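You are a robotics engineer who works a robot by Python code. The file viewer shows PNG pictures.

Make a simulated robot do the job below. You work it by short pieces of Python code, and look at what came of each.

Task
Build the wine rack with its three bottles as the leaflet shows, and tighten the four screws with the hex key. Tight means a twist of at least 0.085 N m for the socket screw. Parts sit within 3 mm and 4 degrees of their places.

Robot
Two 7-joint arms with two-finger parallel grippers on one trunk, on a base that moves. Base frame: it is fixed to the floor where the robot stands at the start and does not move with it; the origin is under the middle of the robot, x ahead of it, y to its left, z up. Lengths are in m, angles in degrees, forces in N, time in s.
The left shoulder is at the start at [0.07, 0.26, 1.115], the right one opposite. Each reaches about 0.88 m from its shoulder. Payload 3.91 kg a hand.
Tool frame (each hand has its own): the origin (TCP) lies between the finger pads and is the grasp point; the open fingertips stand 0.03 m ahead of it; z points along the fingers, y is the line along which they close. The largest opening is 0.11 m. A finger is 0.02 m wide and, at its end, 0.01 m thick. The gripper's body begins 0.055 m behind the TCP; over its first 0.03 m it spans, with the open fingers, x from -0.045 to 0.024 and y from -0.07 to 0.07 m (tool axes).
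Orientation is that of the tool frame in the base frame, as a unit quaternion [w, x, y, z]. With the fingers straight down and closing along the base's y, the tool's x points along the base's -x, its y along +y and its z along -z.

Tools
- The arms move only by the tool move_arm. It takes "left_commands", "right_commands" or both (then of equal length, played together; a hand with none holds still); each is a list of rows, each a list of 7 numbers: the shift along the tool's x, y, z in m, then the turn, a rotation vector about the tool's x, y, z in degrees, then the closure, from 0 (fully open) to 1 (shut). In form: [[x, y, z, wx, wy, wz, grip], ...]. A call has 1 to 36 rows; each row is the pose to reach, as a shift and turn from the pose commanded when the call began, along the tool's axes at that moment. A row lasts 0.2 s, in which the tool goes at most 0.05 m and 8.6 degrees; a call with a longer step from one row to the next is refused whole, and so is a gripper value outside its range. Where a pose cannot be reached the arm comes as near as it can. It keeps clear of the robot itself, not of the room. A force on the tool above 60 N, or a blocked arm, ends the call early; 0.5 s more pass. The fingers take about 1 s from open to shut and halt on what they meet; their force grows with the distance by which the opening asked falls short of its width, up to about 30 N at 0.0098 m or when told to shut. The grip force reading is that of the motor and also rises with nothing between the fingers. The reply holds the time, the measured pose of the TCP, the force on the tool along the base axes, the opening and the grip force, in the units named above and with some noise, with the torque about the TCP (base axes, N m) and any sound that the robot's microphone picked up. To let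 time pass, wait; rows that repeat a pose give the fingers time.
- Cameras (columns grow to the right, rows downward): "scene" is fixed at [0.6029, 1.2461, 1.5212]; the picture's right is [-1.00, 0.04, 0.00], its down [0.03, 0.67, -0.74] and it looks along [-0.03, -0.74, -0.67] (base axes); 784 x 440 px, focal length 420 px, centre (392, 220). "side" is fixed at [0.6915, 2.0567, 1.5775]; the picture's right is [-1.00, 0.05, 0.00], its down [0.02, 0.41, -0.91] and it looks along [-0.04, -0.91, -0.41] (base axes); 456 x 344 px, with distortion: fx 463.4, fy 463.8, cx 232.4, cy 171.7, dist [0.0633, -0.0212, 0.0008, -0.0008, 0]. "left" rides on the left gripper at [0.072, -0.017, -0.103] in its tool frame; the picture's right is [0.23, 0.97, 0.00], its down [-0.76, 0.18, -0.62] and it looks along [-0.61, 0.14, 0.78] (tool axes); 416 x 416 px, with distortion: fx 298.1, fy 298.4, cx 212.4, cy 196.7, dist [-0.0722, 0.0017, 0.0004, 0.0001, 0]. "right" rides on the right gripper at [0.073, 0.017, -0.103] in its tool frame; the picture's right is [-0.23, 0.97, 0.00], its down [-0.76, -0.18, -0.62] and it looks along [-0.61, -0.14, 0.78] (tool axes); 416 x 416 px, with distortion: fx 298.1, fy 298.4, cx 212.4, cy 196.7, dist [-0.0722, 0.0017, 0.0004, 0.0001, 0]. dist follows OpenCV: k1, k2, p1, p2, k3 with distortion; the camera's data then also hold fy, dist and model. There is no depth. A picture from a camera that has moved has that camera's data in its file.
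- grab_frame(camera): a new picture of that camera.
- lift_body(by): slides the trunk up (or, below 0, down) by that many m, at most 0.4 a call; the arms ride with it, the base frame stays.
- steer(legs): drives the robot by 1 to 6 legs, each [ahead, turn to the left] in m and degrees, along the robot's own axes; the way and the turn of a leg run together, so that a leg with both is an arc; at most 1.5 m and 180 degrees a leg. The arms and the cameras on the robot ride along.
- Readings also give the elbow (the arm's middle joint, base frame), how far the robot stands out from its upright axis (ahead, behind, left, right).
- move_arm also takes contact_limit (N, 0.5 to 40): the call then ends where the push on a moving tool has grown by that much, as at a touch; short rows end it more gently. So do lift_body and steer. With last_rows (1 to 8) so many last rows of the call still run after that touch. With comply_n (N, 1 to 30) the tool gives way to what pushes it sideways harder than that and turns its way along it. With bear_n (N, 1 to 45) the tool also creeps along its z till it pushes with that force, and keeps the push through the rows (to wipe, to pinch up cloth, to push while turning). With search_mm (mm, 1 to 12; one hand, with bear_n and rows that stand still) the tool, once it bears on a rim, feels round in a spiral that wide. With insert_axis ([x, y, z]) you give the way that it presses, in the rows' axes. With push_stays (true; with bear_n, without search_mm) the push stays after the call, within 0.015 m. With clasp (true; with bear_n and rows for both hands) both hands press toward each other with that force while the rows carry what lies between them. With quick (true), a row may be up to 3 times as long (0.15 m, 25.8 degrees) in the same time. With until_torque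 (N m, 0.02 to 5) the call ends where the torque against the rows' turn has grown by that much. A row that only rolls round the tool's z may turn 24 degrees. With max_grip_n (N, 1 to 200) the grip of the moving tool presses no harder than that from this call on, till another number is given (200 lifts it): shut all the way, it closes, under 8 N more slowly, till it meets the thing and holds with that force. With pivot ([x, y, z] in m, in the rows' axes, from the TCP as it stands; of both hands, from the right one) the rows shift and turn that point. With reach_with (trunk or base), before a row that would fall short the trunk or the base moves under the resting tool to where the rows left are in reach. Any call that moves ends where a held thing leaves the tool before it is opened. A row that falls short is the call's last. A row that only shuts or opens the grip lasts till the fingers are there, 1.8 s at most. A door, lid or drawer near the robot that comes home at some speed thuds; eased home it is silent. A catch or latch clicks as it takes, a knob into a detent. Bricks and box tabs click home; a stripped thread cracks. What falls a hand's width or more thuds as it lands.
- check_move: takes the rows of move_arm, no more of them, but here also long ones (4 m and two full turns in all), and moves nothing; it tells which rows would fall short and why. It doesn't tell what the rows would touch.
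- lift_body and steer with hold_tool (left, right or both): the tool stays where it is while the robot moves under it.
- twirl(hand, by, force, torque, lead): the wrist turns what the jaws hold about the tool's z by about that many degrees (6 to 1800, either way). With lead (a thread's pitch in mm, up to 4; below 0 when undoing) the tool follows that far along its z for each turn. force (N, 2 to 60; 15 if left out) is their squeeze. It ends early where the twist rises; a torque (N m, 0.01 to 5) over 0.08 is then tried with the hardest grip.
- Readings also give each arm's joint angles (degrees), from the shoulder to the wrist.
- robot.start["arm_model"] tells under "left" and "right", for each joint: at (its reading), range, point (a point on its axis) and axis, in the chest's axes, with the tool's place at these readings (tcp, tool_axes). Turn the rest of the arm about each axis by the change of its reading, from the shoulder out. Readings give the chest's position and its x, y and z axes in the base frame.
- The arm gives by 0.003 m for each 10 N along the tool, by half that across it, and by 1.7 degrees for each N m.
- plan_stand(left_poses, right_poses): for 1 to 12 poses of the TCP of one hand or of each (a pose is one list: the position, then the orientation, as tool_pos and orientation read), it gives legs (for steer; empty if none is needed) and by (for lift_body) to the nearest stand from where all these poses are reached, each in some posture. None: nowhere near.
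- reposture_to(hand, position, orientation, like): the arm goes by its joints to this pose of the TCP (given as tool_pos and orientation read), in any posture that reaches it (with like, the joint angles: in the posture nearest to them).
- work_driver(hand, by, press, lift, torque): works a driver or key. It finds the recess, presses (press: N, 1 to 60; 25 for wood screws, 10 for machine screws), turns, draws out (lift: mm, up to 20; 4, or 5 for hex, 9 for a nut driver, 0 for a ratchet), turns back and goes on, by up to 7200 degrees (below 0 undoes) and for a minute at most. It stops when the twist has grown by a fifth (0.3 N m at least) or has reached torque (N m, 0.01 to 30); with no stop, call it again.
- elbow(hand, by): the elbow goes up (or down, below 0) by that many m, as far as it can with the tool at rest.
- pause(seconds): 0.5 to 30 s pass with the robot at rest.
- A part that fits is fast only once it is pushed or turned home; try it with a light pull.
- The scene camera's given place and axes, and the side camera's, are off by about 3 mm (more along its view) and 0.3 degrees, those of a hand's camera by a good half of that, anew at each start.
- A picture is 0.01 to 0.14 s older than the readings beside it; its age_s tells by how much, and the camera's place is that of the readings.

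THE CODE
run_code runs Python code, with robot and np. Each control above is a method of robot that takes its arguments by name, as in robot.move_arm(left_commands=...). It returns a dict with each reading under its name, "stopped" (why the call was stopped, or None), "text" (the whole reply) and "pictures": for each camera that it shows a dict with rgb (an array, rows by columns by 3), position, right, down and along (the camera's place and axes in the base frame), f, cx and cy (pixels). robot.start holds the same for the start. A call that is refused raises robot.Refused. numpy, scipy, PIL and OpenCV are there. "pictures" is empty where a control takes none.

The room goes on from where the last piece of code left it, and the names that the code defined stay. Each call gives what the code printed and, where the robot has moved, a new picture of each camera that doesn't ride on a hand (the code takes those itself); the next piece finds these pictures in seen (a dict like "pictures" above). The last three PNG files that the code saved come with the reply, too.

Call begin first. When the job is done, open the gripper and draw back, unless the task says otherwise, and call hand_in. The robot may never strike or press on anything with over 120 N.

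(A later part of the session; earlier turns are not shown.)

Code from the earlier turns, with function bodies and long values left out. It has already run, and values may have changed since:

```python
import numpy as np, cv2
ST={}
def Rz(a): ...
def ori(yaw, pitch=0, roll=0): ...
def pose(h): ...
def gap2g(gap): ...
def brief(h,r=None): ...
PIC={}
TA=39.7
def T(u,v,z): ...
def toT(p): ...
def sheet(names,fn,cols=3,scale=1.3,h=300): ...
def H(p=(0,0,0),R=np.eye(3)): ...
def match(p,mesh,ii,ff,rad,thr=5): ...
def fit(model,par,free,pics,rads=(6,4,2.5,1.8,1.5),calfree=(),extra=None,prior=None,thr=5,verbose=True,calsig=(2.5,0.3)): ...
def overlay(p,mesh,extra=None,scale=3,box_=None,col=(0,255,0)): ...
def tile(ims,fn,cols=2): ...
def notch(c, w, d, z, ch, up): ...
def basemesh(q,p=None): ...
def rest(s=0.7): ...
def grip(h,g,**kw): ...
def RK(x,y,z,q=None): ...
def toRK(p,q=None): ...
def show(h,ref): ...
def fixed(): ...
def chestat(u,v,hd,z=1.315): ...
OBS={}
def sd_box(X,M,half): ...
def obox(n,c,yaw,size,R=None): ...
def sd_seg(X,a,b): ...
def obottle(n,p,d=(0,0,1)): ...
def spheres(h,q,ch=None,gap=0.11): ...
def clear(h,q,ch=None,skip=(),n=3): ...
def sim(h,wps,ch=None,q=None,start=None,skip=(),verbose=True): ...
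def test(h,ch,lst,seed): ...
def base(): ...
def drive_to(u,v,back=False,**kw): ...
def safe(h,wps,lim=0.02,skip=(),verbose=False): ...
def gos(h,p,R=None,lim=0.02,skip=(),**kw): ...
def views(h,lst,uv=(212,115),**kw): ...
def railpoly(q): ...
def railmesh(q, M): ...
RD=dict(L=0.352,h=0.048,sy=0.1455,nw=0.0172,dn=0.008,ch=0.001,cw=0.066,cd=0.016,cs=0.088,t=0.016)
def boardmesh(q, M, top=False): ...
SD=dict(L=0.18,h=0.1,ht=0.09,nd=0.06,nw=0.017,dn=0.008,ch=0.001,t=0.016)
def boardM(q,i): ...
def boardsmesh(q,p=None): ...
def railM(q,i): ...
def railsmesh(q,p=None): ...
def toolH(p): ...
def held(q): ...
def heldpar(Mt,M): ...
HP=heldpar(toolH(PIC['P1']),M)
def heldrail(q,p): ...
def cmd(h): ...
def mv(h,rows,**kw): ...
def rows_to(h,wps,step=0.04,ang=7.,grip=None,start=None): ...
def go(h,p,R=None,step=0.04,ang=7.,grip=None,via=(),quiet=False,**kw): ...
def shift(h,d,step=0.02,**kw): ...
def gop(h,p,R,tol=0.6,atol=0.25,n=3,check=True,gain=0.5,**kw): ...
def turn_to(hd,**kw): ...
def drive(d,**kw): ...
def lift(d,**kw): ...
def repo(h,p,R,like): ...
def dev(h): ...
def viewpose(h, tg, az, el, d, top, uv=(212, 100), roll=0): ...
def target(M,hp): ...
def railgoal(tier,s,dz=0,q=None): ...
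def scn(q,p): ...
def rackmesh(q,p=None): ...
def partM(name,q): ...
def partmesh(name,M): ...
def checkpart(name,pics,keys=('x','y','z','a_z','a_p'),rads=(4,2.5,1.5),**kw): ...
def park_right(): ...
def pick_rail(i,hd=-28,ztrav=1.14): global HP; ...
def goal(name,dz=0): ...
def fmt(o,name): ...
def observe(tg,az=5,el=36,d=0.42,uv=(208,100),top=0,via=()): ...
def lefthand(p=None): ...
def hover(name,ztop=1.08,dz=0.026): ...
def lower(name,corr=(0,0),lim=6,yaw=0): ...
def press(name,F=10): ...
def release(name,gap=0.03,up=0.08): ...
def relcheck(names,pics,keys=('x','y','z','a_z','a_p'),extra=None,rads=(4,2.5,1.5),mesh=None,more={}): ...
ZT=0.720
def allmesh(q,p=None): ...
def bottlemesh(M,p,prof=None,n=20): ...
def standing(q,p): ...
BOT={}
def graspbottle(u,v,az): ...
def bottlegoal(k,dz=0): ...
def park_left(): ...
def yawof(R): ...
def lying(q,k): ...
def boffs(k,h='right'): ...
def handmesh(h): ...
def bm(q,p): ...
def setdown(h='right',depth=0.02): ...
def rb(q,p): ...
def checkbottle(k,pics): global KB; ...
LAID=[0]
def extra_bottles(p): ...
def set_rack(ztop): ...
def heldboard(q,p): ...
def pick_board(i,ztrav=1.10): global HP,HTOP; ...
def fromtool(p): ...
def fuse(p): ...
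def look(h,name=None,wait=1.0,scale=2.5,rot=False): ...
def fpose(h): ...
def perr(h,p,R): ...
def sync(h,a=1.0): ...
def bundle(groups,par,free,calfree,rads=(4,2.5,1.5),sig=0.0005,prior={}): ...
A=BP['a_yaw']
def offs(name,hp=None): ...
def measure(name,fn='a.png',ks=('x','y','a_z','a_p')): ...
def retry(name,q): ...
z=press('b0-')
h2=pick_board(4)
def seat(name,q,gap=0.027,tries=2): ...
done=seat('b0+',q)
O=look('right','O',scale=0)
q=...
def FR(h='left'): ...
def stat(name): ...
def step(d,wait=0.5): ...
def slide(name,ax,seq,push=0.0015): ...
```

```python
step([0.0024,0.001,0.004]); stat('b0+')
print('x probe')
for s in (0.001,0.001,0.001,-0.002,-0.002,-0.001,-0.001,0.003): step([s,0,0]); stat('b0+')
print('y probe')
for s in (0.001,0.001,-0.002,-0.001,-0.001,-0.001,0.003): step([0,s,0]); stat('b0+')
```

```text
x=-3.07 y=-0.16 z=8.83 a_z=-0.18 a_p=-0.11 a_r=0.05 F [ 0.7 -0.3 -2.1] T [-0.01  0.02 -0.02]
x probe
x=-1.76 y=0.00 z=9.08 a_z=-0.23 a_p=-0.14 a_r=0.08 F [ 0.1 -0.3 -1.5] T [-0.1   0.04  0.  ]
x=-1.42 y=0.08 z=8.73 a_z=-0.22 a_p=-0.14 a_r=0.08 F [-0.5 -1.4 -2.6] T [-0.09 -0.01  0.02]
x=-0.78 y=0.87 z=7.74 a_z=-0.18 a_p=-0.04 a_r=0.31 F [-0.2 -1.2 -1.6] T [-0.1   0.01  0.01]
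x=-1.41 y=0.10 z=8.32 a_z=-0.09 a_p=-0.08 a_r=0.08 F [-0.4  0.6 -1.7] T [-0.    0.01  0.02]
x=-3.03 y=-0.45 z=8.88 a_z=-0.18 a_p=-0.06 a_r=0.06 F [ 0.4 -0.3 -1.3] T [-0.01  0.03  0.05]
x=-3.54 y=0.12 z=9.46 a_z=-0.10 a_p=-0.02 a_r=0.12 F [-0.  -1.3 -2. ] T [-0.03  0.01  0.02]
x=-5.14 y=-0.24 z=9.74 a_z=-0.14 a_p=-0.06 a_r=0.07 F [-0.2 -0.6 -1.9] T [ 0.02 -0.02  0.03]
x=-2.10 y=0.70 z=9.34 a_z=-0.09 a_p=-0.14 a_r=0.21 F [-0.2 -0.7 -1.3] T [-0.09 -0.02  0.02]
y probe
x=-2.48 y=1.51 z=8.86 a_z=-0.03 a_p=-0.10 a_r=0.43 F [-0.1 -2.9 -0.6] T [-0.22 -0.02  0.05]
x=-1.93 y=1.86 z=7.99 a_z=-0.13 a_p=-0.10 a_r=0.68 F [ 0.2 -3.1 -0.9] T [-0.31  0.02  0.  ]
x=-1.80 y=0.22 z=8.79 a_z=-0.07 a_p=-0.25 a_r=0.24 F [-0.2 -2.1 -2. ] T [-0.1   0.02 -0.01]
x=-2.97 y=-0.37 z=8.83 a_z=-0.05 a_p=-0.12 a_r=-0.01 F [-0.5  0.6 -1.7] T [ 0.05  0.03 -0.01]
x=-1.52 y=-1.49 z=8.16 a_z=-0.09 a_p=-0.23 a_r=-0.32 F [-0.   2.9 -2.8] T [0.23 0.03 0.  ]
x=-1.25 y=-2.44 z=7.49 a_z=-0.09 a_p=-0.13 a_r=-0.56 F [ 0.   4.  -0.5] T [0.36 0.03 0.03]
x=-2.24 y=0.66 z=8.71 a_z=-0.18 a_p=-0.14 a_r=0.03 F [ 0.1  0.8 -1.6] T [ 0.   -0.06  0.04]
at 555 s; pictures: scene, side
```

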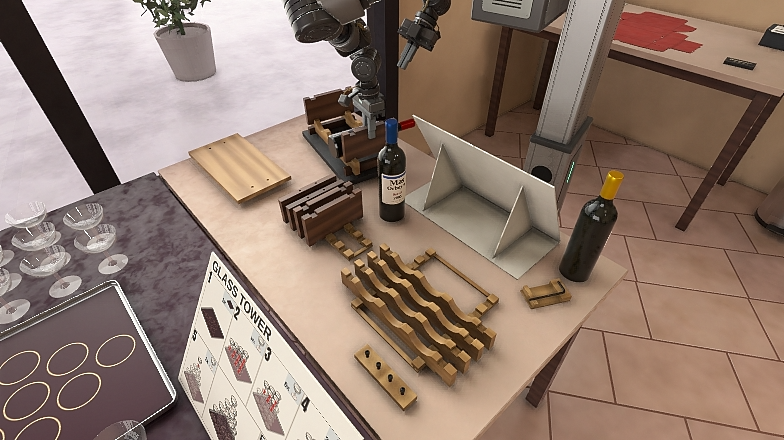

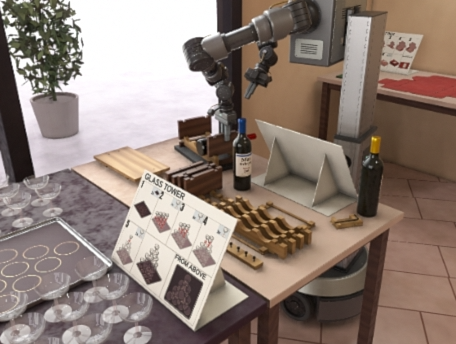

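```python
step([0.0028,-0.0003,0]); stat('b0+')
for i in range(3):
    step([0,0,-0.0015]); o,f=stat('b0+')
    if f[2]>3: break
```

```text
x=1.99 y=-1.23 z=9.36 a_z=-0.03 a_p=-0.09 a_r=-0.09 F [ 0.6  0.7 -1.2] T [0.12 0.03 0.02]
x=-0.40 y=-1.55 z=6.69 a_z=-0.09 a_p=-0.01 a_r=0.09 F [-0.  -0.9 -1.8] T [-0.01 -0.08  0.02]
x=0.39 y=-1.38 z=6.42 a_z=-0.13 a_p=-0.01 a_r=0.03 F [ 1.7  0.8 -0.4] T [ 0.02 -0.06 -0.02]
x=0.57 y=-0.80 z=3.38 a_z=-0.06 a_p=-0.10 a_r=-0.04 F [ 0.1 -0.4 -1.2] T [0.01 0.03 0.01]
at 560 s; pictures: scene, side
```

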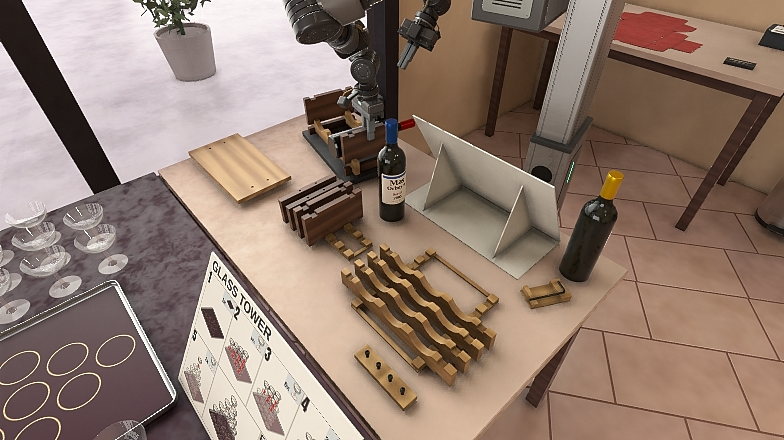

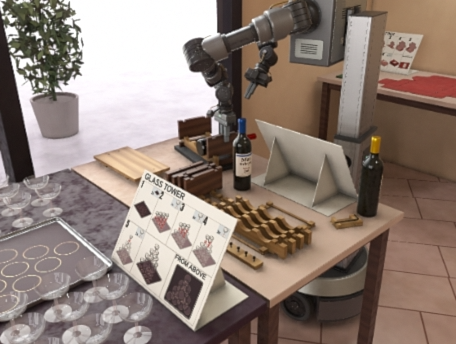

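```python
z=lower('b0+'); z=press('b0+'); assert abs(z)<0.0025
release('b0+',0.027)
O=look('right','O',scale=0)
park_right()
gos('left',RK(0,0.1,1.05),ori(A-180),grip=0.0,quiet=True)
d=views('left',[('V0',RK(0,0,0.85),A-180-13,-12,0.40),('V1',RK(0,0.145,0.85),A-270-13,18,0.30),('V2',RK(0,-0.145,0.85),A-90-13,18,0.30)])
q,m=relcheck(['b0+','b0-'],[PIC[n] for n in d]+[O],extra=extra_bottles)
tile([overlay(PIC[n],m(q,PIC[n]),extra=extra_bottles(PIC[n]),scale=1.5,box_=(0,0,416,240)) for n in d],'a.png',3)
```

```text
left p [0.6305 0.1257 0.8759] z [-0.003 -0.005 -1.   ] yaw -151.5 F [0.1, -1.0, 2.8] T [0.02, -0.02, -0.01] gap 0.0159 30.0 q [67.1, 43.7, -112.3, 111.1, -58.3, -28.5, 38.0] stop None t 562.1
x=0.25 y=-1.30 z=-0.83 a_z=-0.15 a_p=-0.04 a_r=0.19
pressed [-0.3, 1.0, 8.5] [0.06, 0.0, -0.02] x=0.27 y=-1.48 z=-0.91 a_z=-0.16 a_p=-0.02 a_r=0.07
V0 [ 0.571 -0.443  1.126] [ 109.   30. -120.  114.  -73.   -1.   44.] [(0.285, 'leaflet', 'body')]
V1 [ 0.535 -0.396  1.   ] [  95.   20. -128.  100.  -67.   11.  -50.] [(0.166, 'rack', 'body')]
V2 [ 0.541 -0.499  1.   ] [ 77.  39. -96. 100. -60. -18. 108.] [(0.167, 'rack', 'body')]
b0+ x=0.72 y=-0.29 z=0.57 a_z=-0.14 a_p=0.07
b0- x=0.12 y=-0.55 z=0.55 a_z=0.35 a_p=0.14
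pic shifts [[0.2, -0.1, -0.1, 0.16], [-0.1, -0.6, -0.6, -0.0], [-0.6, -0.7, 0.1, -0.03], [0.5, 0.5, 0.7, 0.03]]
at 588 s; pictures: scene, side, a.png
```

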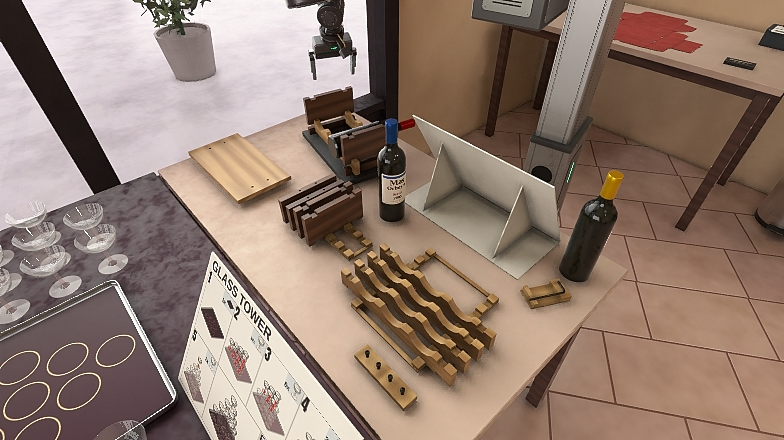

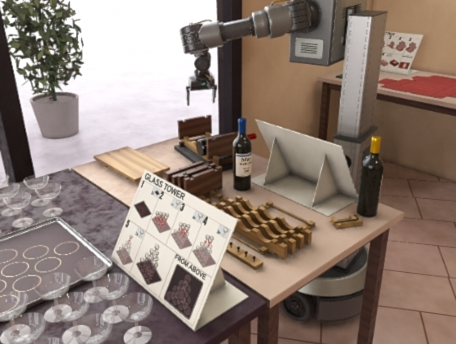

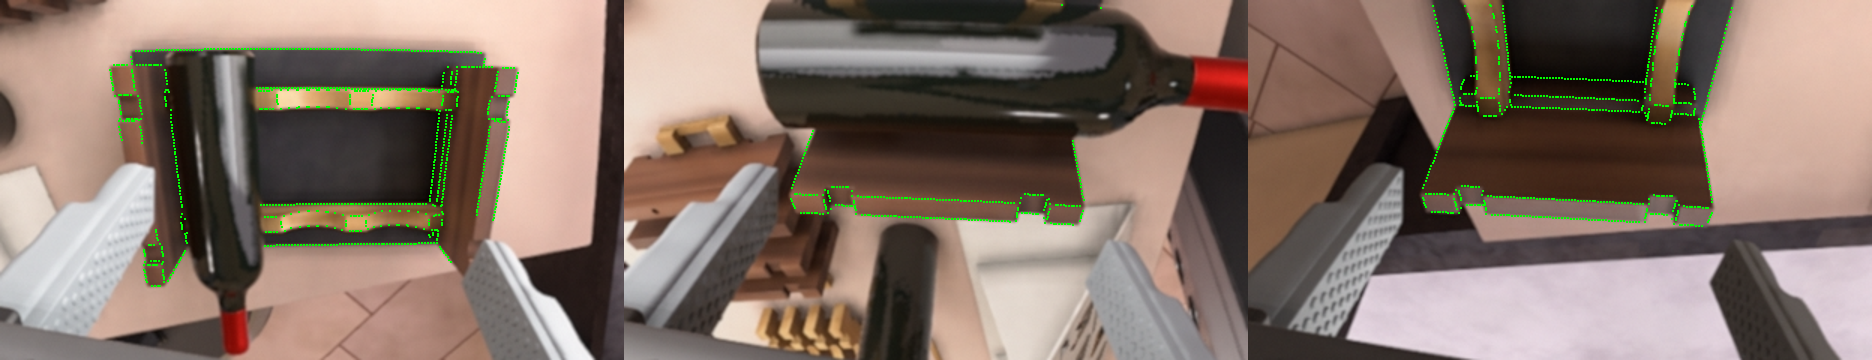

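```python
def lower(name,corr=(0,0),lim=6,yaw=0):
    o=offs(name); dz=-(o['z'+name]+0.003)
    p,R=cmd('left')
    if abs(corr[0])+abs(corr[1])+abs(yaw)>0:
        go('left',p+Rz(A)@np.array([corr[0],corr[1],-0.003]),Rz(yaw)@R,quiet=True); dz+=0.003
    rows=rows_to('left',[(cmd('left')[0]+[0,0,dz],None)],0.002)
    mv('left',rows,contact_limit=lim); rest()
    o,f=stat(name); return o['z'+name]
def auto(name,corr=(0,0),yaw=0,gap=0.027,tries=3):
    z=lower(name,corr,yaw=yaw)
    for t in range(tries):
        if z<0.003: break
        step([0,0,-0.002],0.8); o,f=stat(name)
        if f[2]>1.5 and o['z'+name]>z-0.002:
            d=np.where(np.abs(f[:2])>1.2,np.sign(f[:2])*0.0011,0.)
            if not d.any(): print('flat contact'); step([0,0,0.002]); return False
            print('follow',d*1000); step([d[0],d[1],0.0035])
        z=lower(name)
    if z<0.003:
        z=press(name)
        if abs(z)<0.0025 and ST['left_contact_force'][2]>5:
            release(name,gap); return True
    return False
def hover(name,ztop=1.08,dz=0.026):
    p,R=target(goal(name,dz),HP)
    gos('left',np.r_[p[:2],max(ztop,p[2]+0.03)],R,quiet=True)
    gos('left',p+[0,0,0.02],R,quiet=True,skip=('table','rack','laid0','laid1','laid2')); rest(); sync('left',0.8)
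    gop('left',p,R,skip=('table','rack','laid0','laid1','laid2'),tol=0.6,atol=0.2,n=3)
def corrof(name):
    o=offs(name); h=0.09 if name[0]=='b' else 0.04
    Mh=H(*fpose('left'))@held(HP); b=toRK((Mh@np.array([0,0,-h,1]))[:3])-toRK(Mh[:3,3])
    return -0.6*np.array([o['x'+name]+b[0],o['y'+name]+b[1]]),-0.6*o['a_z'+name]
pick_rail(2)
turn_to(-78)
hover('r1+'); brief('left')
c,yw=corrof('r1+'); print(c,yw)
done=auto('r1+',c,yw,0.03); print(done)
```

```text
base [  0.195  -0.014 -27.3  ] None
fit u=0.8085(+-0.04) v=0.1831(+-0.05) z=0.7747(+-0.11) a_yaw=-0.0508(+-0.03)
  n/med [(639, 0.12)] {}
err mm [-0.08 -0.49 -0.28] deg [-0.05  0.03  0.01] n 1
(array([0.7839, 0.3011, 1.204 ]), array([-0.0455,  0.0354,  0.0328]))
left p [0.4897 0.6444 0.764 ] z [ 0.  0. -1.] yaw -50.4 F [1.0, 2.0, 0.0] T [0.0, 0.03, 0.02] gap 0.0158 29.7 q [60.1, 44.1, -121.0, 69.6, -34.4, -4.5, 56.9] stop None t 605.8
{'hx': -0.0003, 'hy': 0.0005, 'hz': -0.0112, 'a_z': -0.0295, 'a_y': -0.0151, 'a_x': 0.0584}
left p [0.4892 0.6444 0.7932] z [ 0.  0. -1.] yaw -50.4 F [0.0, -1.3, -0.8] T [-0.02, -0.03, 0.01] gap 0.0158 30.3 q [63.6, 47.4, -120.2, 76.0, -37.8, -6.8, 57.9] stop None t 608.4
fit hx=-0.0007(+-0.17) hy=-0.0002(+-0.13) a_z=0.3567(+-0.14)
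  n/med [(121, 0.21)] {}
hx -0.0007347400903712524
base [  0.198  -0.016 -78.8  ] None
err mm [-0.64 -0.93  0.33] deg [ 0.03 -0.08  0.02] n 2
left p [0.7532 0.0305 0.9208] z [-0.002  0.001 -1.   ] yaw -61.3 F [0.5, -0.2, -0.7] T [0.0, 0.01, 0.01] gap 0.0158 29.9 q [81.6, 34.6, -119.8, 87.8, -55.1, -5.6, 120.7] stop None t 624.7
[-0.0006 -0.0003] 0.00955914509824358
x=-0.52 y=-0.46 z=1.97 a_z=-0.04 a_p=0.02 a_r=-0.05 F [0.8 0.  0.3] T [ 0.01 -0.03  0.02]
pressed [2.4, 2.6, 8.9] [0.12, 0.04, -0.02] x=-1.11 y=-0.56 z=1.72 a_z=0.00 a_p=-0.00 a_r=0.09
True
at 636 s; pictures: scene, side, a.png
```

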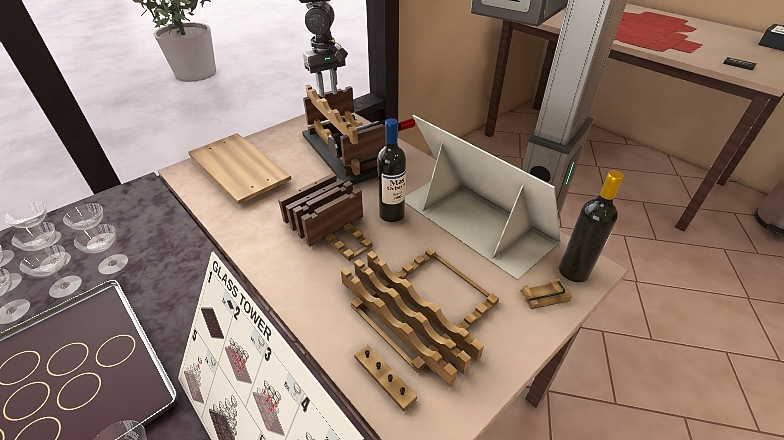

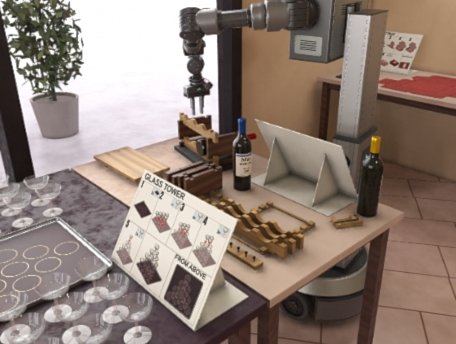

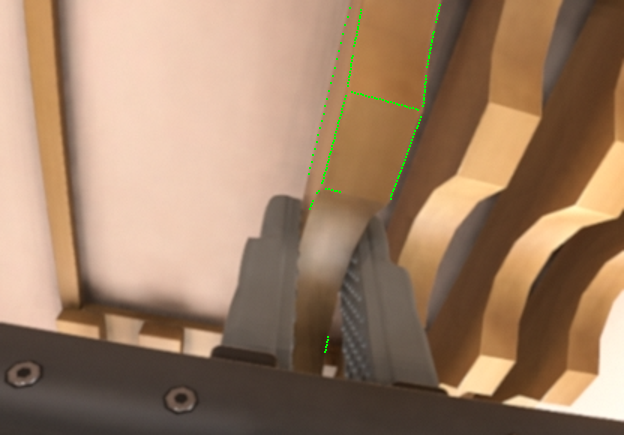

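```python
set_rack(0.91)
gos('left',RK(0.06,0,1.08),ori(A-100),quiet=True)
pick_rail(3,hd=-32)
turn_to(-78)
hover('r1-'); brief('left')
c,yw=corrof('r1-'); print(c,yw)
done=auto('r1-',c,yw,0.03); print(done)
if done:
    gos('left',RK(0,0,1.08),ori(A-140),grip=0.0,quiet=True)
    d=views('left',[('V0',RK(0,0,0.88),A-180-13,-12,0.40),('V1',RK(0,0.13,0.89),A-270-13,15,0.30),('V2',RK(0,-0.13,0.89),A-90-13,18,0.30)])
    q,m=relcheck(['r1+','r1-'],[PIC[n] for n in d],extra=extra_bottles)
    tile([overlay(PIC[n],m(q,PIC[n]),extra=extra_bottles(PIC[n]),scale=1.5,box_=(0,0,416,240)) for n in d],'a.png',3)
```

```text
base [  0.198  -0.015 -33.1  ] None
fit u=0.8082(+-0.05) v=0.1830(+-0.05) z=0.7745(+-0.13) a_yaw=0.0251(+-0.03)
  n/med [(513, 0.12)] {}
err mm [0.7  0.28 0.06] deg [0.01 0.03 0.  ] n 0
(array([ 0.2349, -2.5291,  0.9408]), array([0.0264, 0.0361, 0.0537]))
left p [0.5201 0.6731 0.7629] z [ 0.  0. -1.] yaw -50.3 F [0.6, 0.3, -0.4] T [0.12, 0.07, -0.03] gap 0.0155 30.3 q [56.1, 47.4, -118.6, 61.2, -32.1, 2.0, 54.3] stop None t 652.7
{'hx': -0.002, 'hy': -0.0015, 'hz': -0.0109, 'a_z': -0.0551, 'a_y': 0.0495, 'a_x': 0.0163}
left p [0.5188 0.6723 0.7938] z [ 0.  0. -1.] yaw -50.3 F [-0.8, 0.1, -0.4] T [0.0, 0.06, -0.01] gap 0.0155 29.8 q [61.2, 51.4, -120.4, 69.6, -34.5, -0.8, 56.1] stop None t 655.9
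fit hx=-0.0022(+-0.14) hy=-0.0001(+-0.11) a_z=0.0562(+-0.12)
  n/med [(127, 0.14)] {}
hx -0.0022333954539346525
base [  0.198  -0.018 -77.4  ] None
err mm [-1.47  0.39 -0.67] deg [ 0.24  0.12 -0.02] n 2
left p [ 0.648  -0.0273  0.9226] z [ 0.002 -0.004 -1.   ] yaw -61.3 F [0.1, -0.1, -1.6] T [0.01, 0.0, 0.01] gap 0.0155 29.9 q [81.0, 21.8, -120.1, 96.4, -57.3, -12.0, 139.7] stop None t 673.5
[-0.0007  0.0007] -0.013689272911579009
x=0.18 y=-0.34 z=2.83 a_z=0.02 a_p=-0.03 a_r=-0.02 F [ 0.7 -0.2  0.6] T [0.13 0.02 0.  ]
pressed [2.0, 2.4, 10.1] [0.22, 0.07, -0.02] x=-0.07 y=-0.40 z=2.75 a_z=0.01 a_p=-0.06 a_r=0.11
False
at 680 s; pictures: scene, side, a.png
```

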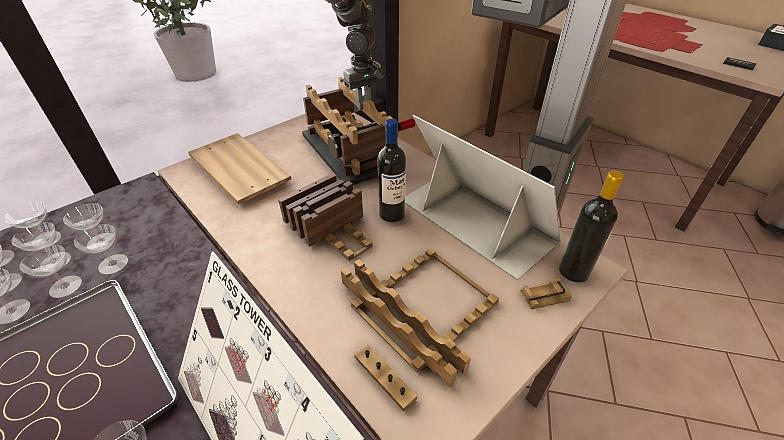

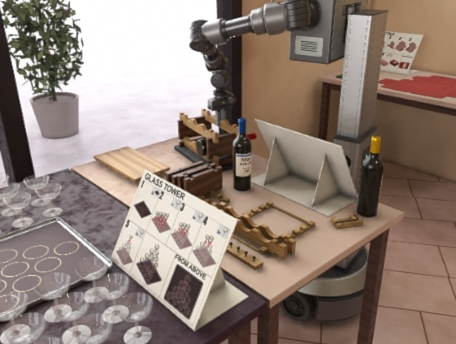

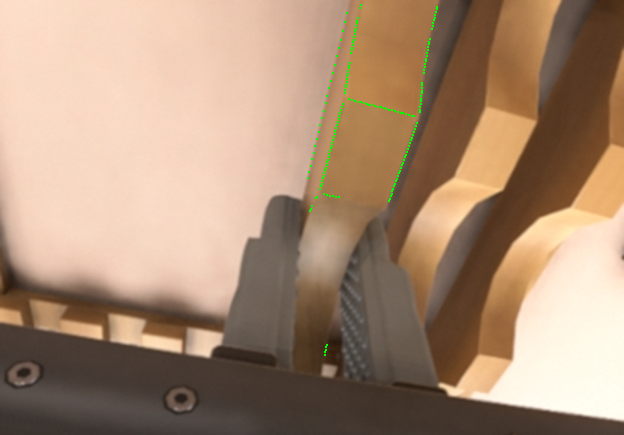

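```python
release('r1-',0.03)
gos('left',RK(0,0,1.08),ori(A-140),grip=0.0,quiet=True)
d=views('left',[('V0',RK(0,0,0.88),A-180-13,-12,0.40),('V1',RK(0,0.13,0.89),A-270-13,15,0.30),('V2',RK(0,-0.13,0.89),A-90-13,18,0.30)])
observe(RK(-0.06,0,0.87),az=5,el=15,d=0.36,uv=(208,75),via=[(T(0.15,-0.52,1.08),ori(TA+20,10))])
O=look('right','O',scale=0)
q,m=relcheck(['r1+','r1-','b0+','b0-'],[PIC[n] for n in d]+[O],extra=extra_bottles)
overlay(O,m(q,O),extra=extra_bottles(O),scale=3.5,box_=(0,0,416,200)).rotate(180).save('a.png')
park_right()
```

```text
V0 [ 0.57  -0.443  1.154] [ 115.   29. -125.  116.  -69.    2.   45.] [(0.288, 'rack', 'body')]
V1 [ 0.537 -0.402  1.043] [ 100.   23. -128.  105.  -66.   11.  -48.] [(0.181, 'rack', 'body')]
NOT MOVED left hand would fall short: row 14, 15, 16, 17, 18 (row 14: joint 3, 7 at its end (1 is at the shoulder); short by 0.005 m and 8.0 degrees; another posture of the arm reaches the last pose; with reach_with the robot looks for a place from which the rows are in reach)
V2 skipped
r1+ x=-0.39 y=-0.28 z=1.69 a_z=0.01 a_p=0.08
r1- x=0.17 y=-0.69 z=1.58 a_z=0.08 a_p=0.02
b0+ x=0.03 y=-0.84 z=0.70 a_z=-0.28 a_p=0.22
b0- x=-0.26 y=-0.01 z=0.97 a_z=0.01 a_p=0.02
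pic shifts [[-0.4, -0.9, 0.6, 0.07], [-0.1, -1.0, 2.3, -0.0], [0.2, -0.7, -0.7, -0.01]]
at 702 s; pictures: scene, side, a.png
```

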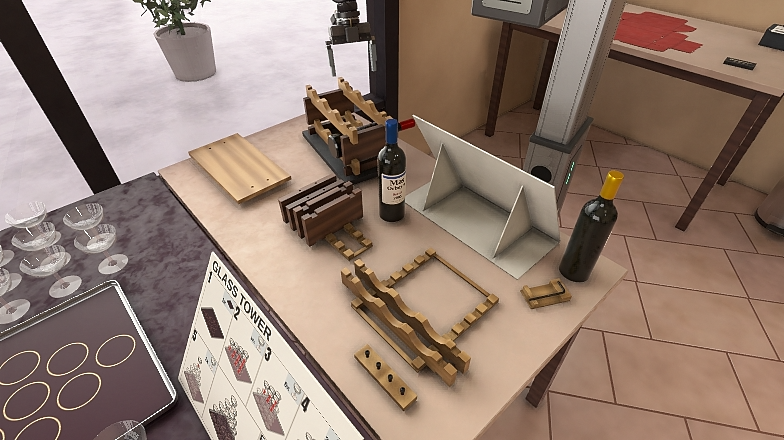

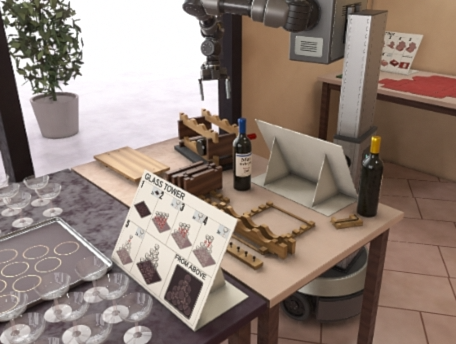

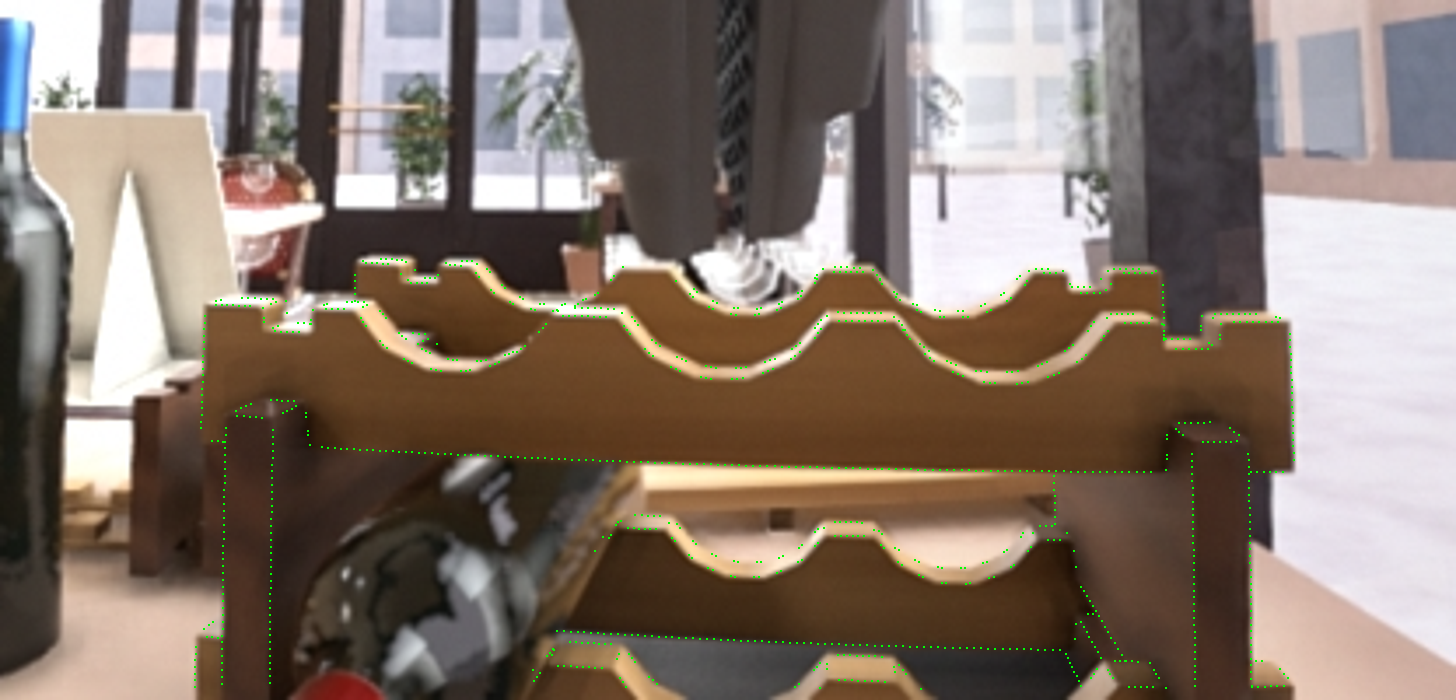

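```python
ZR=[0.798,0.9077,1.0174]; ZB=[0.878,0.9877,1.082]; SD['h']=0.0958; SD['ht']=0.0806; RD['h']=0.0455
obox('boards',T(0.816,-0.212,ZT+0.052),TA-1,(0.182,0.14,0.105)); obox('rails',T(0.888,0.182,ZT+0.028),TA,(0.06,0.35,0.056))
gos('left',RK(0.1,0.05,1.15),ori(A-180),quiet=True); park_left()
turn_to(8)
bu,bv=BOT['blue']['u'],BOT['blue']['v']
Rn=ori(TA+150)
sim('right',[(T(bu,bv,1.12),Rn),(T(bu,bv,0.992),Rn)],skip=('blue',))
gos('right',T(bu,bv,1.11),Rn,grip=gap2g(0.07),skip=('blue',))
p=look('right','G0',scale=0)
q=fit(standing,dict(BOT['blue'],H=0.3,dr=0),['u','v'],[p],rads=(8,5,3,2))
overlay(p,standing(q,p),scale=2).save('a.png')
```

```text
base [ 0.2   -0.018  7.8  ] None
  -> [ 0.653 -0.104  1.12 ] [ 105.   20. -114.  120.  -67.    4.   45.] elb [ 0.67 -0.32  1.48] marg 7 err 0.0 (0.181, 'leaflet', 'body')
  -> [ 0.653 -0.104  0.992] [  89.   18. -119.  109.  -62.  -10.   36.] elb [ 0.68 -0.31  1.37] marg 18 err 0.0 (0.063, 'leaflet', 'body')
right p [0.5694 0.3321 1.1074] z [ 0.002  0.    -1.   ] yaw -170.1 F [0.4, -0.8, -0.1] T [0.0, 0.02, 0.01] gap 0.0698 0.1 q [105.1, 20.3, -115.7, 120.1, -65.6, 2.4, 44.7] stop None t 713.8
fit u=0.6541(+-0.10) v=-0.1045(+-0.09)
  n/med [(67, 0.2)] {}
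at 715 s; pictures: scene, side, a.png
```

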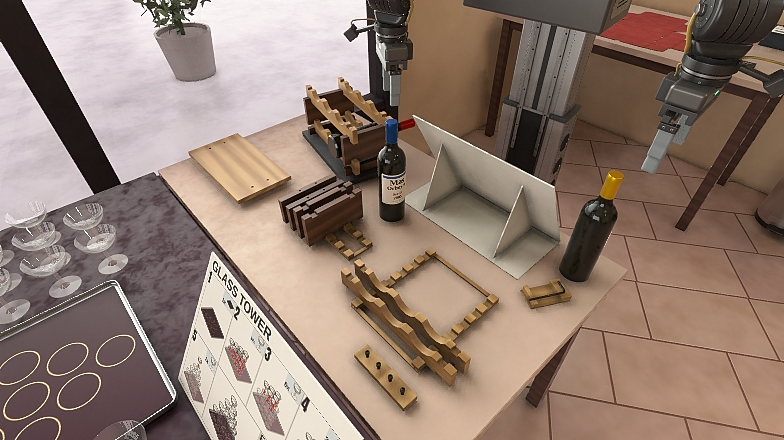

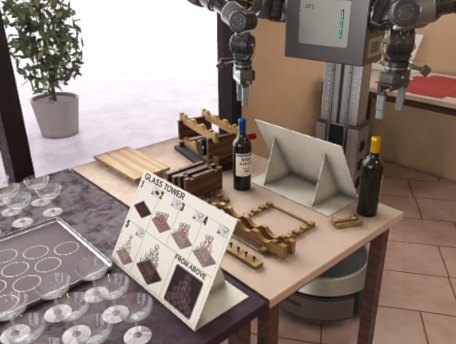

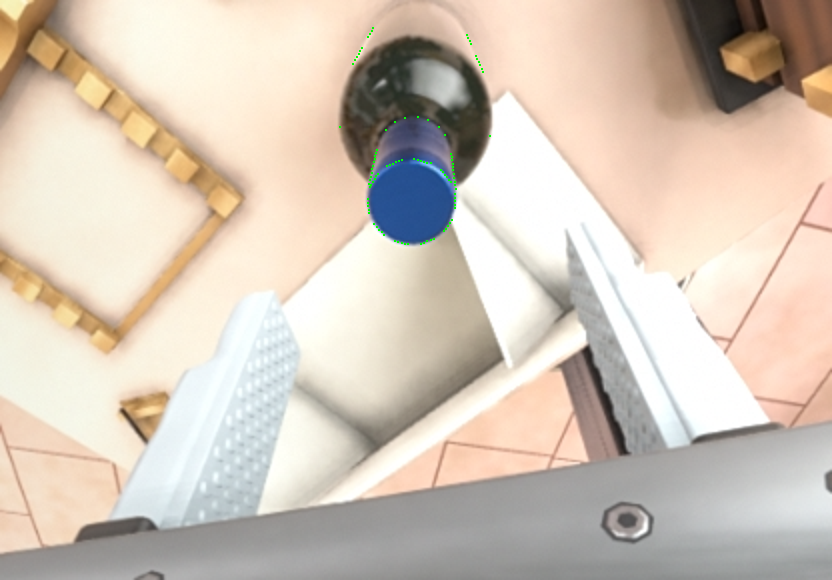

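```python
bu,bv=q['u'],q['v']; sync('right',0.7)
r=gos('right',T(bu,bv,0.993),Rn,step=0.01,contact_limit=4,skip=('blue',)); rest(); print(perr('right',T(bu,bv,0.993),Rn)); assert not r['stopped']
grip('right',1.0); rest(1); brief('right'); zn=fpose('right')[0][2]
pa=look('right','G0',scale=0)
shift('right',[0,0,0.015],step=0.003); rest(2); brief('right')
pb=look('right','G1',scale=0)
sheet(['G0','G1'],'a.png',2,1.5)
```

```text
right p [0.569  0.34   0.9941] z [ 0.002 -0.002 -1.   ] yaw -170.2 F [0.0, -0.2, 1.3] T [0.03, 0.02, -0.03] gap 0.0698 0.0 q [91.6, 17.3, -121.6, 109.6, -60.1, -8.6, 37.3] stop None t 719.8
(array([ 0.8282, -2.6417, -1.5794]), array([ 0.0625,  0.1159, -0.0219]))
right p [0.5686 0.3397 0.9944] z [ 0.002 -0.004 -1.   ] yaw -170.2 F [0.7, -1.7, 0.8] T [-0.16, -0.13, 0.0] gap 0.0305 30.1 q [91.6, 17.2, -121.5, 109.7, -60.3, -8.7, 37.5] stop None t 723.4
right p [0.5686 0.3404 1.0091] z [ 0.002  0.002 -1.   ] yaw -170.2 F [0.3, -0.9, -12.0] T [0.02, -0.04, 0.01] gap 0.0304 30.2 q [93.2, 17.6, -120.4, 111.7, -61.4, -7.7, 39.1] stop None t 726.4
right p [0.5685 0.3406 1.0088] z [ 0.002  0.    -1.   ] yaw -170.2 F [1.0, -0.8, -12.5] T [0.0, 0.01, 0.0] gap 0.0304 29.7 q [93.1, 17.5, -120.4, 111.6, -61.4, -7.7, 39.1] stop None t 728.4
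at 729 s; pictures: scene, side, a.png
```

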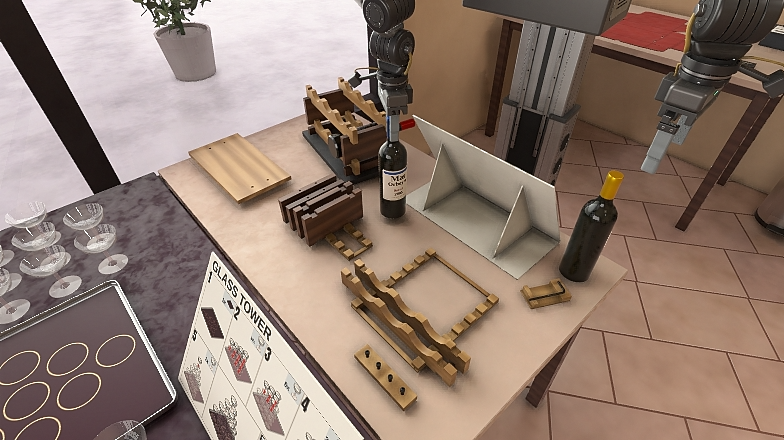

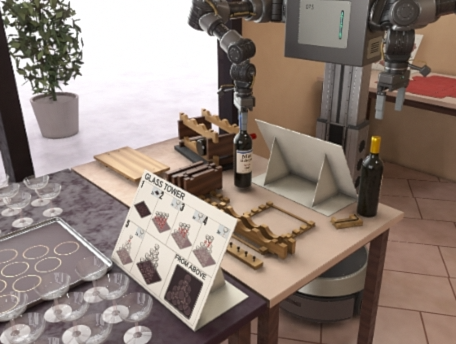

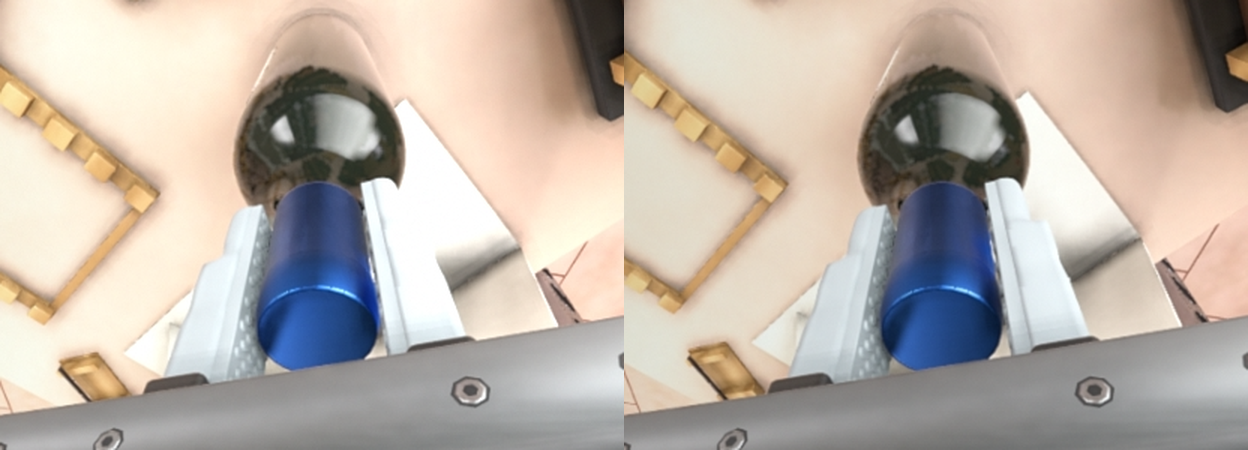

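```python
del OBS['blue']
gos('right',T(0.82,-0.15,1.135),Rn,via=[(T(bu+0.005,bv,1.135),Rn)],step=0.02)
turn_to(32,hold_tool='right'); brief('right'); print(toT(pose('right')[0]))
SPOT=(0.975,-0.352)
w=[(T(*SPOT,1.135),Rn),(T(*SPOT,zn+0.012),Rn)]
sim('right',w)
gos('right',*w[1],via=w[:1],step=0.02); rest(1); sync('right',0.7)
gop('right',*w[1],n=1,tol=2,atol=0.3)
setdown('right'); print(toT(fpose('right')[0]),zn)
```

```text
right p [0.7261 0.4109 1.1356] z [ 0.002  0.    -1.   ] yaw -170.2 F [0.0, 0.2, -11.8] T [-0.01, 0.03, 0.01] gap 0.0304 30.0 q [106.2, 19.8, -121.0, 82.3, -66.9, 18.3, 9.8] stop None t 733.1
base [ 0.196 -0.017 32.2  ] None
right p [0.7236 0.4153 1.1355] z [-0.004 -0.    -1.   ] yaw -169.8 F [0.1, 0.4, -11.7] T [0.02, 0.0, -0.01] gap 0.0304 29.7 q [116.7, 58.9, -127.3, 110.0, -72.3, 8.0, 19.8] stop None t 738.5
[ 0.822  -0.1427  1.1355]
  -> [ 0.975 -0.352  1.135] [ 108.   61. -129.   50.  -78.   21.  -39.] elb [ 0.74 -0.36  1.43] marg 6 err 0.0 (0.298, 'leaflet', 'body')
  -> [ 0.975 -0.352  1.006] [  85.   58. -120.   43.  -63.   22.  -37.] elb [ 0.75 -0.34  1.35] marg 9 err 0.0 (0.242, 'boards', 'body')
right p [0.9763 0.3519 1.0092] z [ 0.002 -0.002 -1.   ] yaw -170.1 F [0.1, -0.2, -10.7] T [0.03, 0.0, 0.0] gap 0.0304 30.3 q [87.6, 59.0, -123.4, 45.0, -62.4, 23.1, -35.5] stop None t 743.7
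err mm [ 0.08  0.07 -1.18] deg [ 0.09  0.03 -0.16] n 0
right p [0.9742 0.351  0.9949] z [ 0.    -0.004 -1.   ] yaw -170.1 F [0.5, -1.7, -10.9] T [-0.07, 0.0, 0.06] gap 0.0304 30.0 q [85.4, 58.7, -122.7, 44.7, -60.9, 23.1, -34.9] stop stopped in row 17 (right hand): the force on the tool changed by as much as was asked; the commanded pose now lies on the row's line, as far along as the tool got t 749.9
right p [0.9742 0.3512 0.9949] z [ 0.002 -0.004 -1.   ] yaw -170.1 F [-0.1, 1.2, -11.3] T [-0.04, 0.01, 0.09] gap 0.0304 29.6 q [85.3, 58.7, -122.6, 44.8, -60.8, 23.0, -34.8] stop None t 750.6
[0.5, -0.5, -6.2] [-0.08, -0.02, 0.0] [0.9736 0.3517 0.9947]
[2.2, -1.0, -2.5] [-0.04, -0.02, 0.02] [0.9733 0.3512 0.9936]
[0.8, -0.7, -0.9] [0.02, 0.0, 0.01] [0.9733 0.3512 0.9936]
[ 0.9729 -0.3519  0.9943] 0.994358351458547
at 754 s; pictures: scene, side
```

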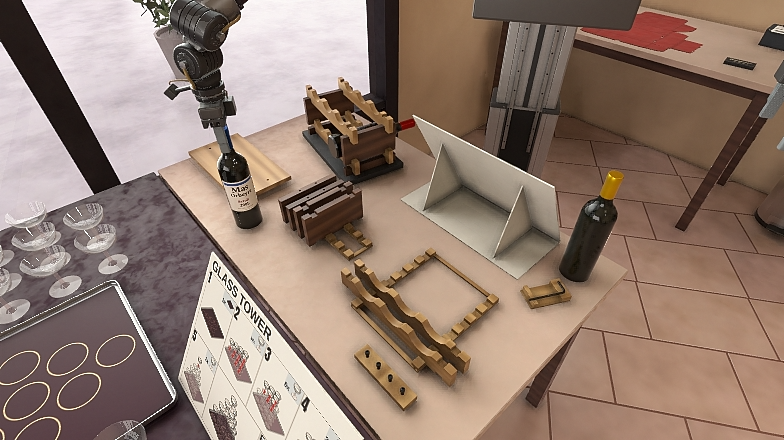

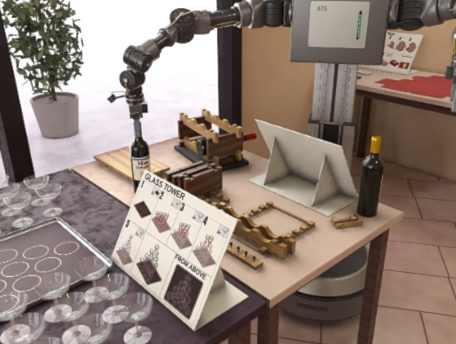

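```python
grip('right',gap2g(0.08)); rest(1)
shift('right',[0,0,0.10],step=0.02,quiet=True)
bu,bv=0.973,-0.352; obottle('blue',T(bu,bv,ZT))
pg,Rg=graspbottle(bu,bv,15); pre=pg-0.12*Rg[:,2]
w=[(T(0.88,-0.27,1.12),ori(TA+190,-35)),(T(0.85,-0.29,1.06),ori(TA+195,-65)),(pre+[0,0,0.08],Rg),(pre,Rg),(pg,Rg)]
sim('right',w[:4])
sim('right',w,skip=('blue',))
gos('right',pre,Rg,via=w[:3],grip=0.0,lim=0.015)
p=look('right','G0',scale=0)
q=fit(standing,dict(u=bu,v=bv,H=0.3,dr=-0.0005),['u','v'],[p],rads=(8,5,3,2),prior={'u':0.001})
overlay(p,standing(q,p),scale=1.5).save('a.png')
```

```text
-> [ 0.88 -0.27  1.12] [ 100.   91. -109.  118.  -57.  -30.  -48.] elb [ 0.62 -0.5   1.38] marg 11 err 0.0 (0.121, 'blue', 'body')
  -> [ 0.85 -0.29  1.06] [  73.   90. -139.  119.   51.  -36. -105.] elb [ 0.61 -0.51  1.36] marg 8 err 0.0 (0.153, 'blue', 'body')
  -> [ 0.86  -0.382  0.959] [  36.   77. -126.   86.   71.  -26.  -88.] elb [ 0.63 -0.48  1.28] marg 9 err 0.0 (0.062, 'rack', 'wrist')
  -> [ 0.86  -0.382  0.879] [  21.   65. -115.   66.   69.  -26.  -79.] elb [ 0.62 -0.45  1.21] marg 13 err 0.0 (-0.008, 'rack', 'wrist')
  -> [ 0.88 -0.27  1.12] [ 100.   91. -109.  118.  -57.  -30.  -48.] elb [ 0.62 -0.5   1.38] marg 11 err 0.0 (0.27, 'rack', 'body')
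  -> [ 0.85 -0.29  1.06] [  73.   90. -139.  119.   51.  -36. -105.] elb [ 0.61 -0.51  1.36] marg 8 err 0.0 (0.159, 'rack', 'body')
  -> [ 0.86  -0.382  0.959] [  36.   77. -126.   86.   71.  -26.  -88.] elb [ 0.63 -0.48  1.28] marg 9 err 0.0 (0.062, 'rack', 'wrist')
  -> [ 0.86  -0.382  0.879] [  21.   65. -115.   66.   69.  -26.  -79.] elb [ 0.62 -0.45  1.21] marg 13 err 0.0 (-0.008, 'rack', 'wrist')
  -> [ 0.969 -0.353  0.838] [  22.   49. -101.   29.   49.   -9.  -63.] elb [ 0.62 -0.37  1.13] marg 19 err 0.0 (-0.003, 'rack', 'wrist')
NOT MOVED, clearance (-0.008, 'rack', 'wrist')
Traceback (most recent call last):
  File "code81", line 9, in <module>
    gos('right',pre,Rg,via=w[:3],grip=0.0,lim=0.015)
    ~~~^^^^^^^^^^^^^^^^^^^^^^^^^^^^^^^^^^^^^^^^^^^^^
  File "code29", line 16, in gos
    safe(h,wps,lim,skip)
    ~~~~^^^^^^^^^^^^^^^^
  File "code29", line 11, in safe
    if worst[0]<lim: print('NOT MOVED, clearance',worst); raise RuntimeError('clear')
                                                          ^^^^^^^^^^^^^^^^^^^^^^^^^^^
RuntimeError: clear
at 760 s; pictures: scene, side
```

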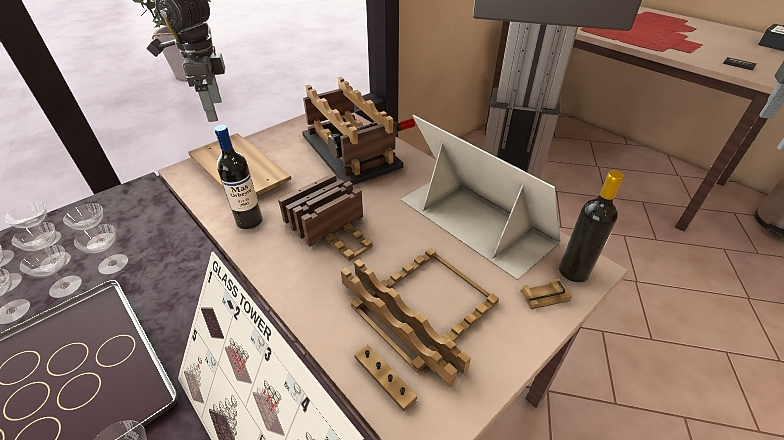

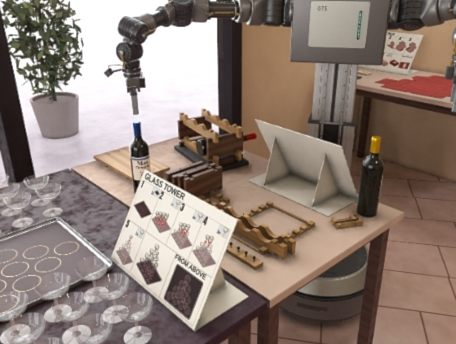

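```python
pre=pg-0.065*Rg[:,2]
w=[(T(0.89,-0.28,1.12),ori(TA+190,-35)),(T(0.87,-0.32,1.07),ori(TA+195,-65)),(pre+[0,0,0.13]-0.02*Rg[:,2],Rg),(pre,Rg)]
sim('right',w)
gos('right',pre,Rg,via=w[:3],grip=0.0,lim=0.015,step=0.025)
p=look('right','G0',scale=0)
q=fit(standing,dict(u=bu,v=bv,H=0.3,dr=-0.0005),['u','v'],[p],rads=(8,5,3,2),prior={'u':0.001})
overlay(p,standing(q,p),scale=1.5).save('a.png')
```

```text
-> [ 0.89 -0.28  1.12] [ 100.   92. -109.  116.  -55.  -28.  -51.] elb [ 0.62 -0.51  1.38] marg 11 err 0.0 (0.12, 'blue', 'body')
  -> [ 0.87 -0.32  1.07] [  79.   96. -138.  115.   39.  -30. -100.] elb [ 0.58 -0.53  1.37] marg 9 err 0.0 (0.142, 'blue', 'body')
  -> [ 0.892 -0.374  0.997] [  51.   82. -132.   91.   62.  -25.  -88.] elb [ 0.63 -0.48  1.32] marg 9 err 0.0 (0.108, 'rack', 'wrist')
  -> [ 0.91  -0.369  0.86 ] [  24.   60. -114.   53.   60.  -23.  -70.] elb [ 0.63 -0.42  1.18] marg 18 err 0.0 (0.004, 'rack', 'fore')
NOT MOVED, clearance (0.004, 'rack', 'fore')
Traceback (most recent call last):
  File "code82", line 5, in <module>
    gos('right',pre,Rg,via=w[:3],grip=0.0,lim=0.015,step=0.025)
    ~~~^^^^^^^^^^^^^^^^^^^^^^^^^^^^^^^^^^^^^^^^^^^^^^^^^^^^^^^^
  File "code29", line 16, in gos
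    safe(h,wps,lim,skip)
    ~~~~^^^^^^^^^^^^^^^^
  File "code29", line 11, in safe
    if worst[0]<lim: print('NOT MOVED, clearance',worst); raise RuntimeError('clear')
                                                          ^^^^^^^^^^^^^^^^^^^^^^^^^^^
RuntimeError: clear
at 760 s; pictures: none, as the robot has not moved
```

```python
def set_rack(ztop,zb=None):
    zb=zb or ztop
    L=[(H(RK(0,0,0.745),Rz(A)),np.array([0.105,0.179,0.025])),(H(RK(0,0,(0.75+ztop)/2),Rz(A)),np.array([0.068,0.175,(ztop-0.75)/2]))]
    for s in(-1,1): L.append((H(RK(0,s*0.145,(0.75+zb)/2),Rz(A)),np.array([0.09,0.008,(zb-0.75)/2])))
    OBS['rack']=lambda X:np.min([sd_box(X,M,h) for M,h in L],axis=0)
    for k in LAID:
        M=bottlegoal(k); obottle('laid%d'%k,M[:3,3],M[:3,2])
set_rack(0.908,0.878)
AZ=20
pg,Rg=graspbottle(bu,bv,AZ); pre=pg-0.055*Rg[:,2]
w=[(T(0.89,-0.28,1.12),ori(TA+190,-35)),(T(0.87,-0.32,1.07),ori(TA+180+AZ,-65)),(pre+[0,0,0.13]-0.03*Rg[:,2],Rg),(pre,Rg)]
sim('right',w); sim('right',w+[(pg,Rg)],skip=('blue',))
gos('right',*w[2],via=w[:2],grip=0.0,lim=0.02,step=0.025)
print(clear('right',ST['right_joint angles']))
sim('right',[(pre,Rg),(pg,Rg)],skip=('blue',))
```

```text
-> [ 0.89 -0.28  1.12] [ 100.   92. -109.  116.  -55.  -28.  -51.] elb [ 0.62 -0.51  1.38] marg 11 err 0.0 (0.12, 'blue', 'body')
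  -> [ 0.87 -0.32  1.07] [  80.   98. -138.  113.   35.  -23. -100.] elb [ 0.57 -0.53  1.37] marg 9 err 0.0 (0.138, 'blue', 'body')
  -> [ 0.894 -0.381  0.997] [  51.   82. -134.   86.   63.  -18.  -85.] elb [ 0.63 -0.49  1.32] marg 8 err 0.0 (0.113, 'blue', 'body')
  -> [ 0.921 -0.371  0.857] [  23.   57. -114.   43.   61.  -16.  -65.] elb [ 0.62 -0.41  1.17] marg 16 err 0.0 (0.044, 'rack', 'fore')
  -> [ 0.89 -0.28  1.12] [ 100.   92. -109.  116.  -55.  -28.  -51.] elb [ 0.62 -0.51  1.38] marg 11 err 0.0 (0.295, 'rack', 'body')
  -> [ 0.87 -0.32  1.07] [  80.   98. -138.  113.   35.  -23. -100.] elb [ 0.57 -0.53  1.37] marg 9 err 0.0 (0.194, 'rack', 'body')
  -> [ 0.894 -0.381  0.997] [  51.   82. -134.   86.   63.  -18.  -85.] elb [ 0.63 -0.49  1.32] marg 8 err 0.0 (0.133, 'rack', 'wrist')
  -> [ 0.921 -0.371  0.857] [  23.   57. -114.   43.   61.  -16.  -65.] elb [ 0.62 -0.41  1.17] marg 16 err 0.0 (0.044, 'rack', 'fore')
  -> [ 0.969 -0.353  0.838] [ 18.  42. -86.  12.  49.  10. -65.] elb [ 0.6  -0.34  1.1 ] marg 10 err 0.0 (0.029, 'boards', 'body')
right p [0.9282 0.2825 0.9993] z [ 0.48   0.811 -0.334] yaw -120.7 F [0.3, -0.1, 0.3] T [0.0, -0.01, 0.0] gap 0.1099 0.0 q [56.2, 80.4, -141.1, 86.5, 64.4, -19.7, -84.8] stop None t 763.5
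[(0.111, 'blue', 'body'), (0.133, 'rack', 'wrist'), (0.167, 'boards', 'body')]
  -> [ 0.921 -0.371  0.857] [  24.   57. -117.   43.   61.  -17.  -64.] elb [ 0.62 -0.41  1.17] marg 11 err 0.0 (0.046, 'rack', 'fore')
  -> [ 0.969 -0.353  0.838] [ 18.  42. -84.  12.  49.  11. -67.] elb [ 0.6  -0.34  1.1 ] marg 10 err 0.0 (0.029, 'boards', 'body')
at 764 s; pictures: scene, side
```

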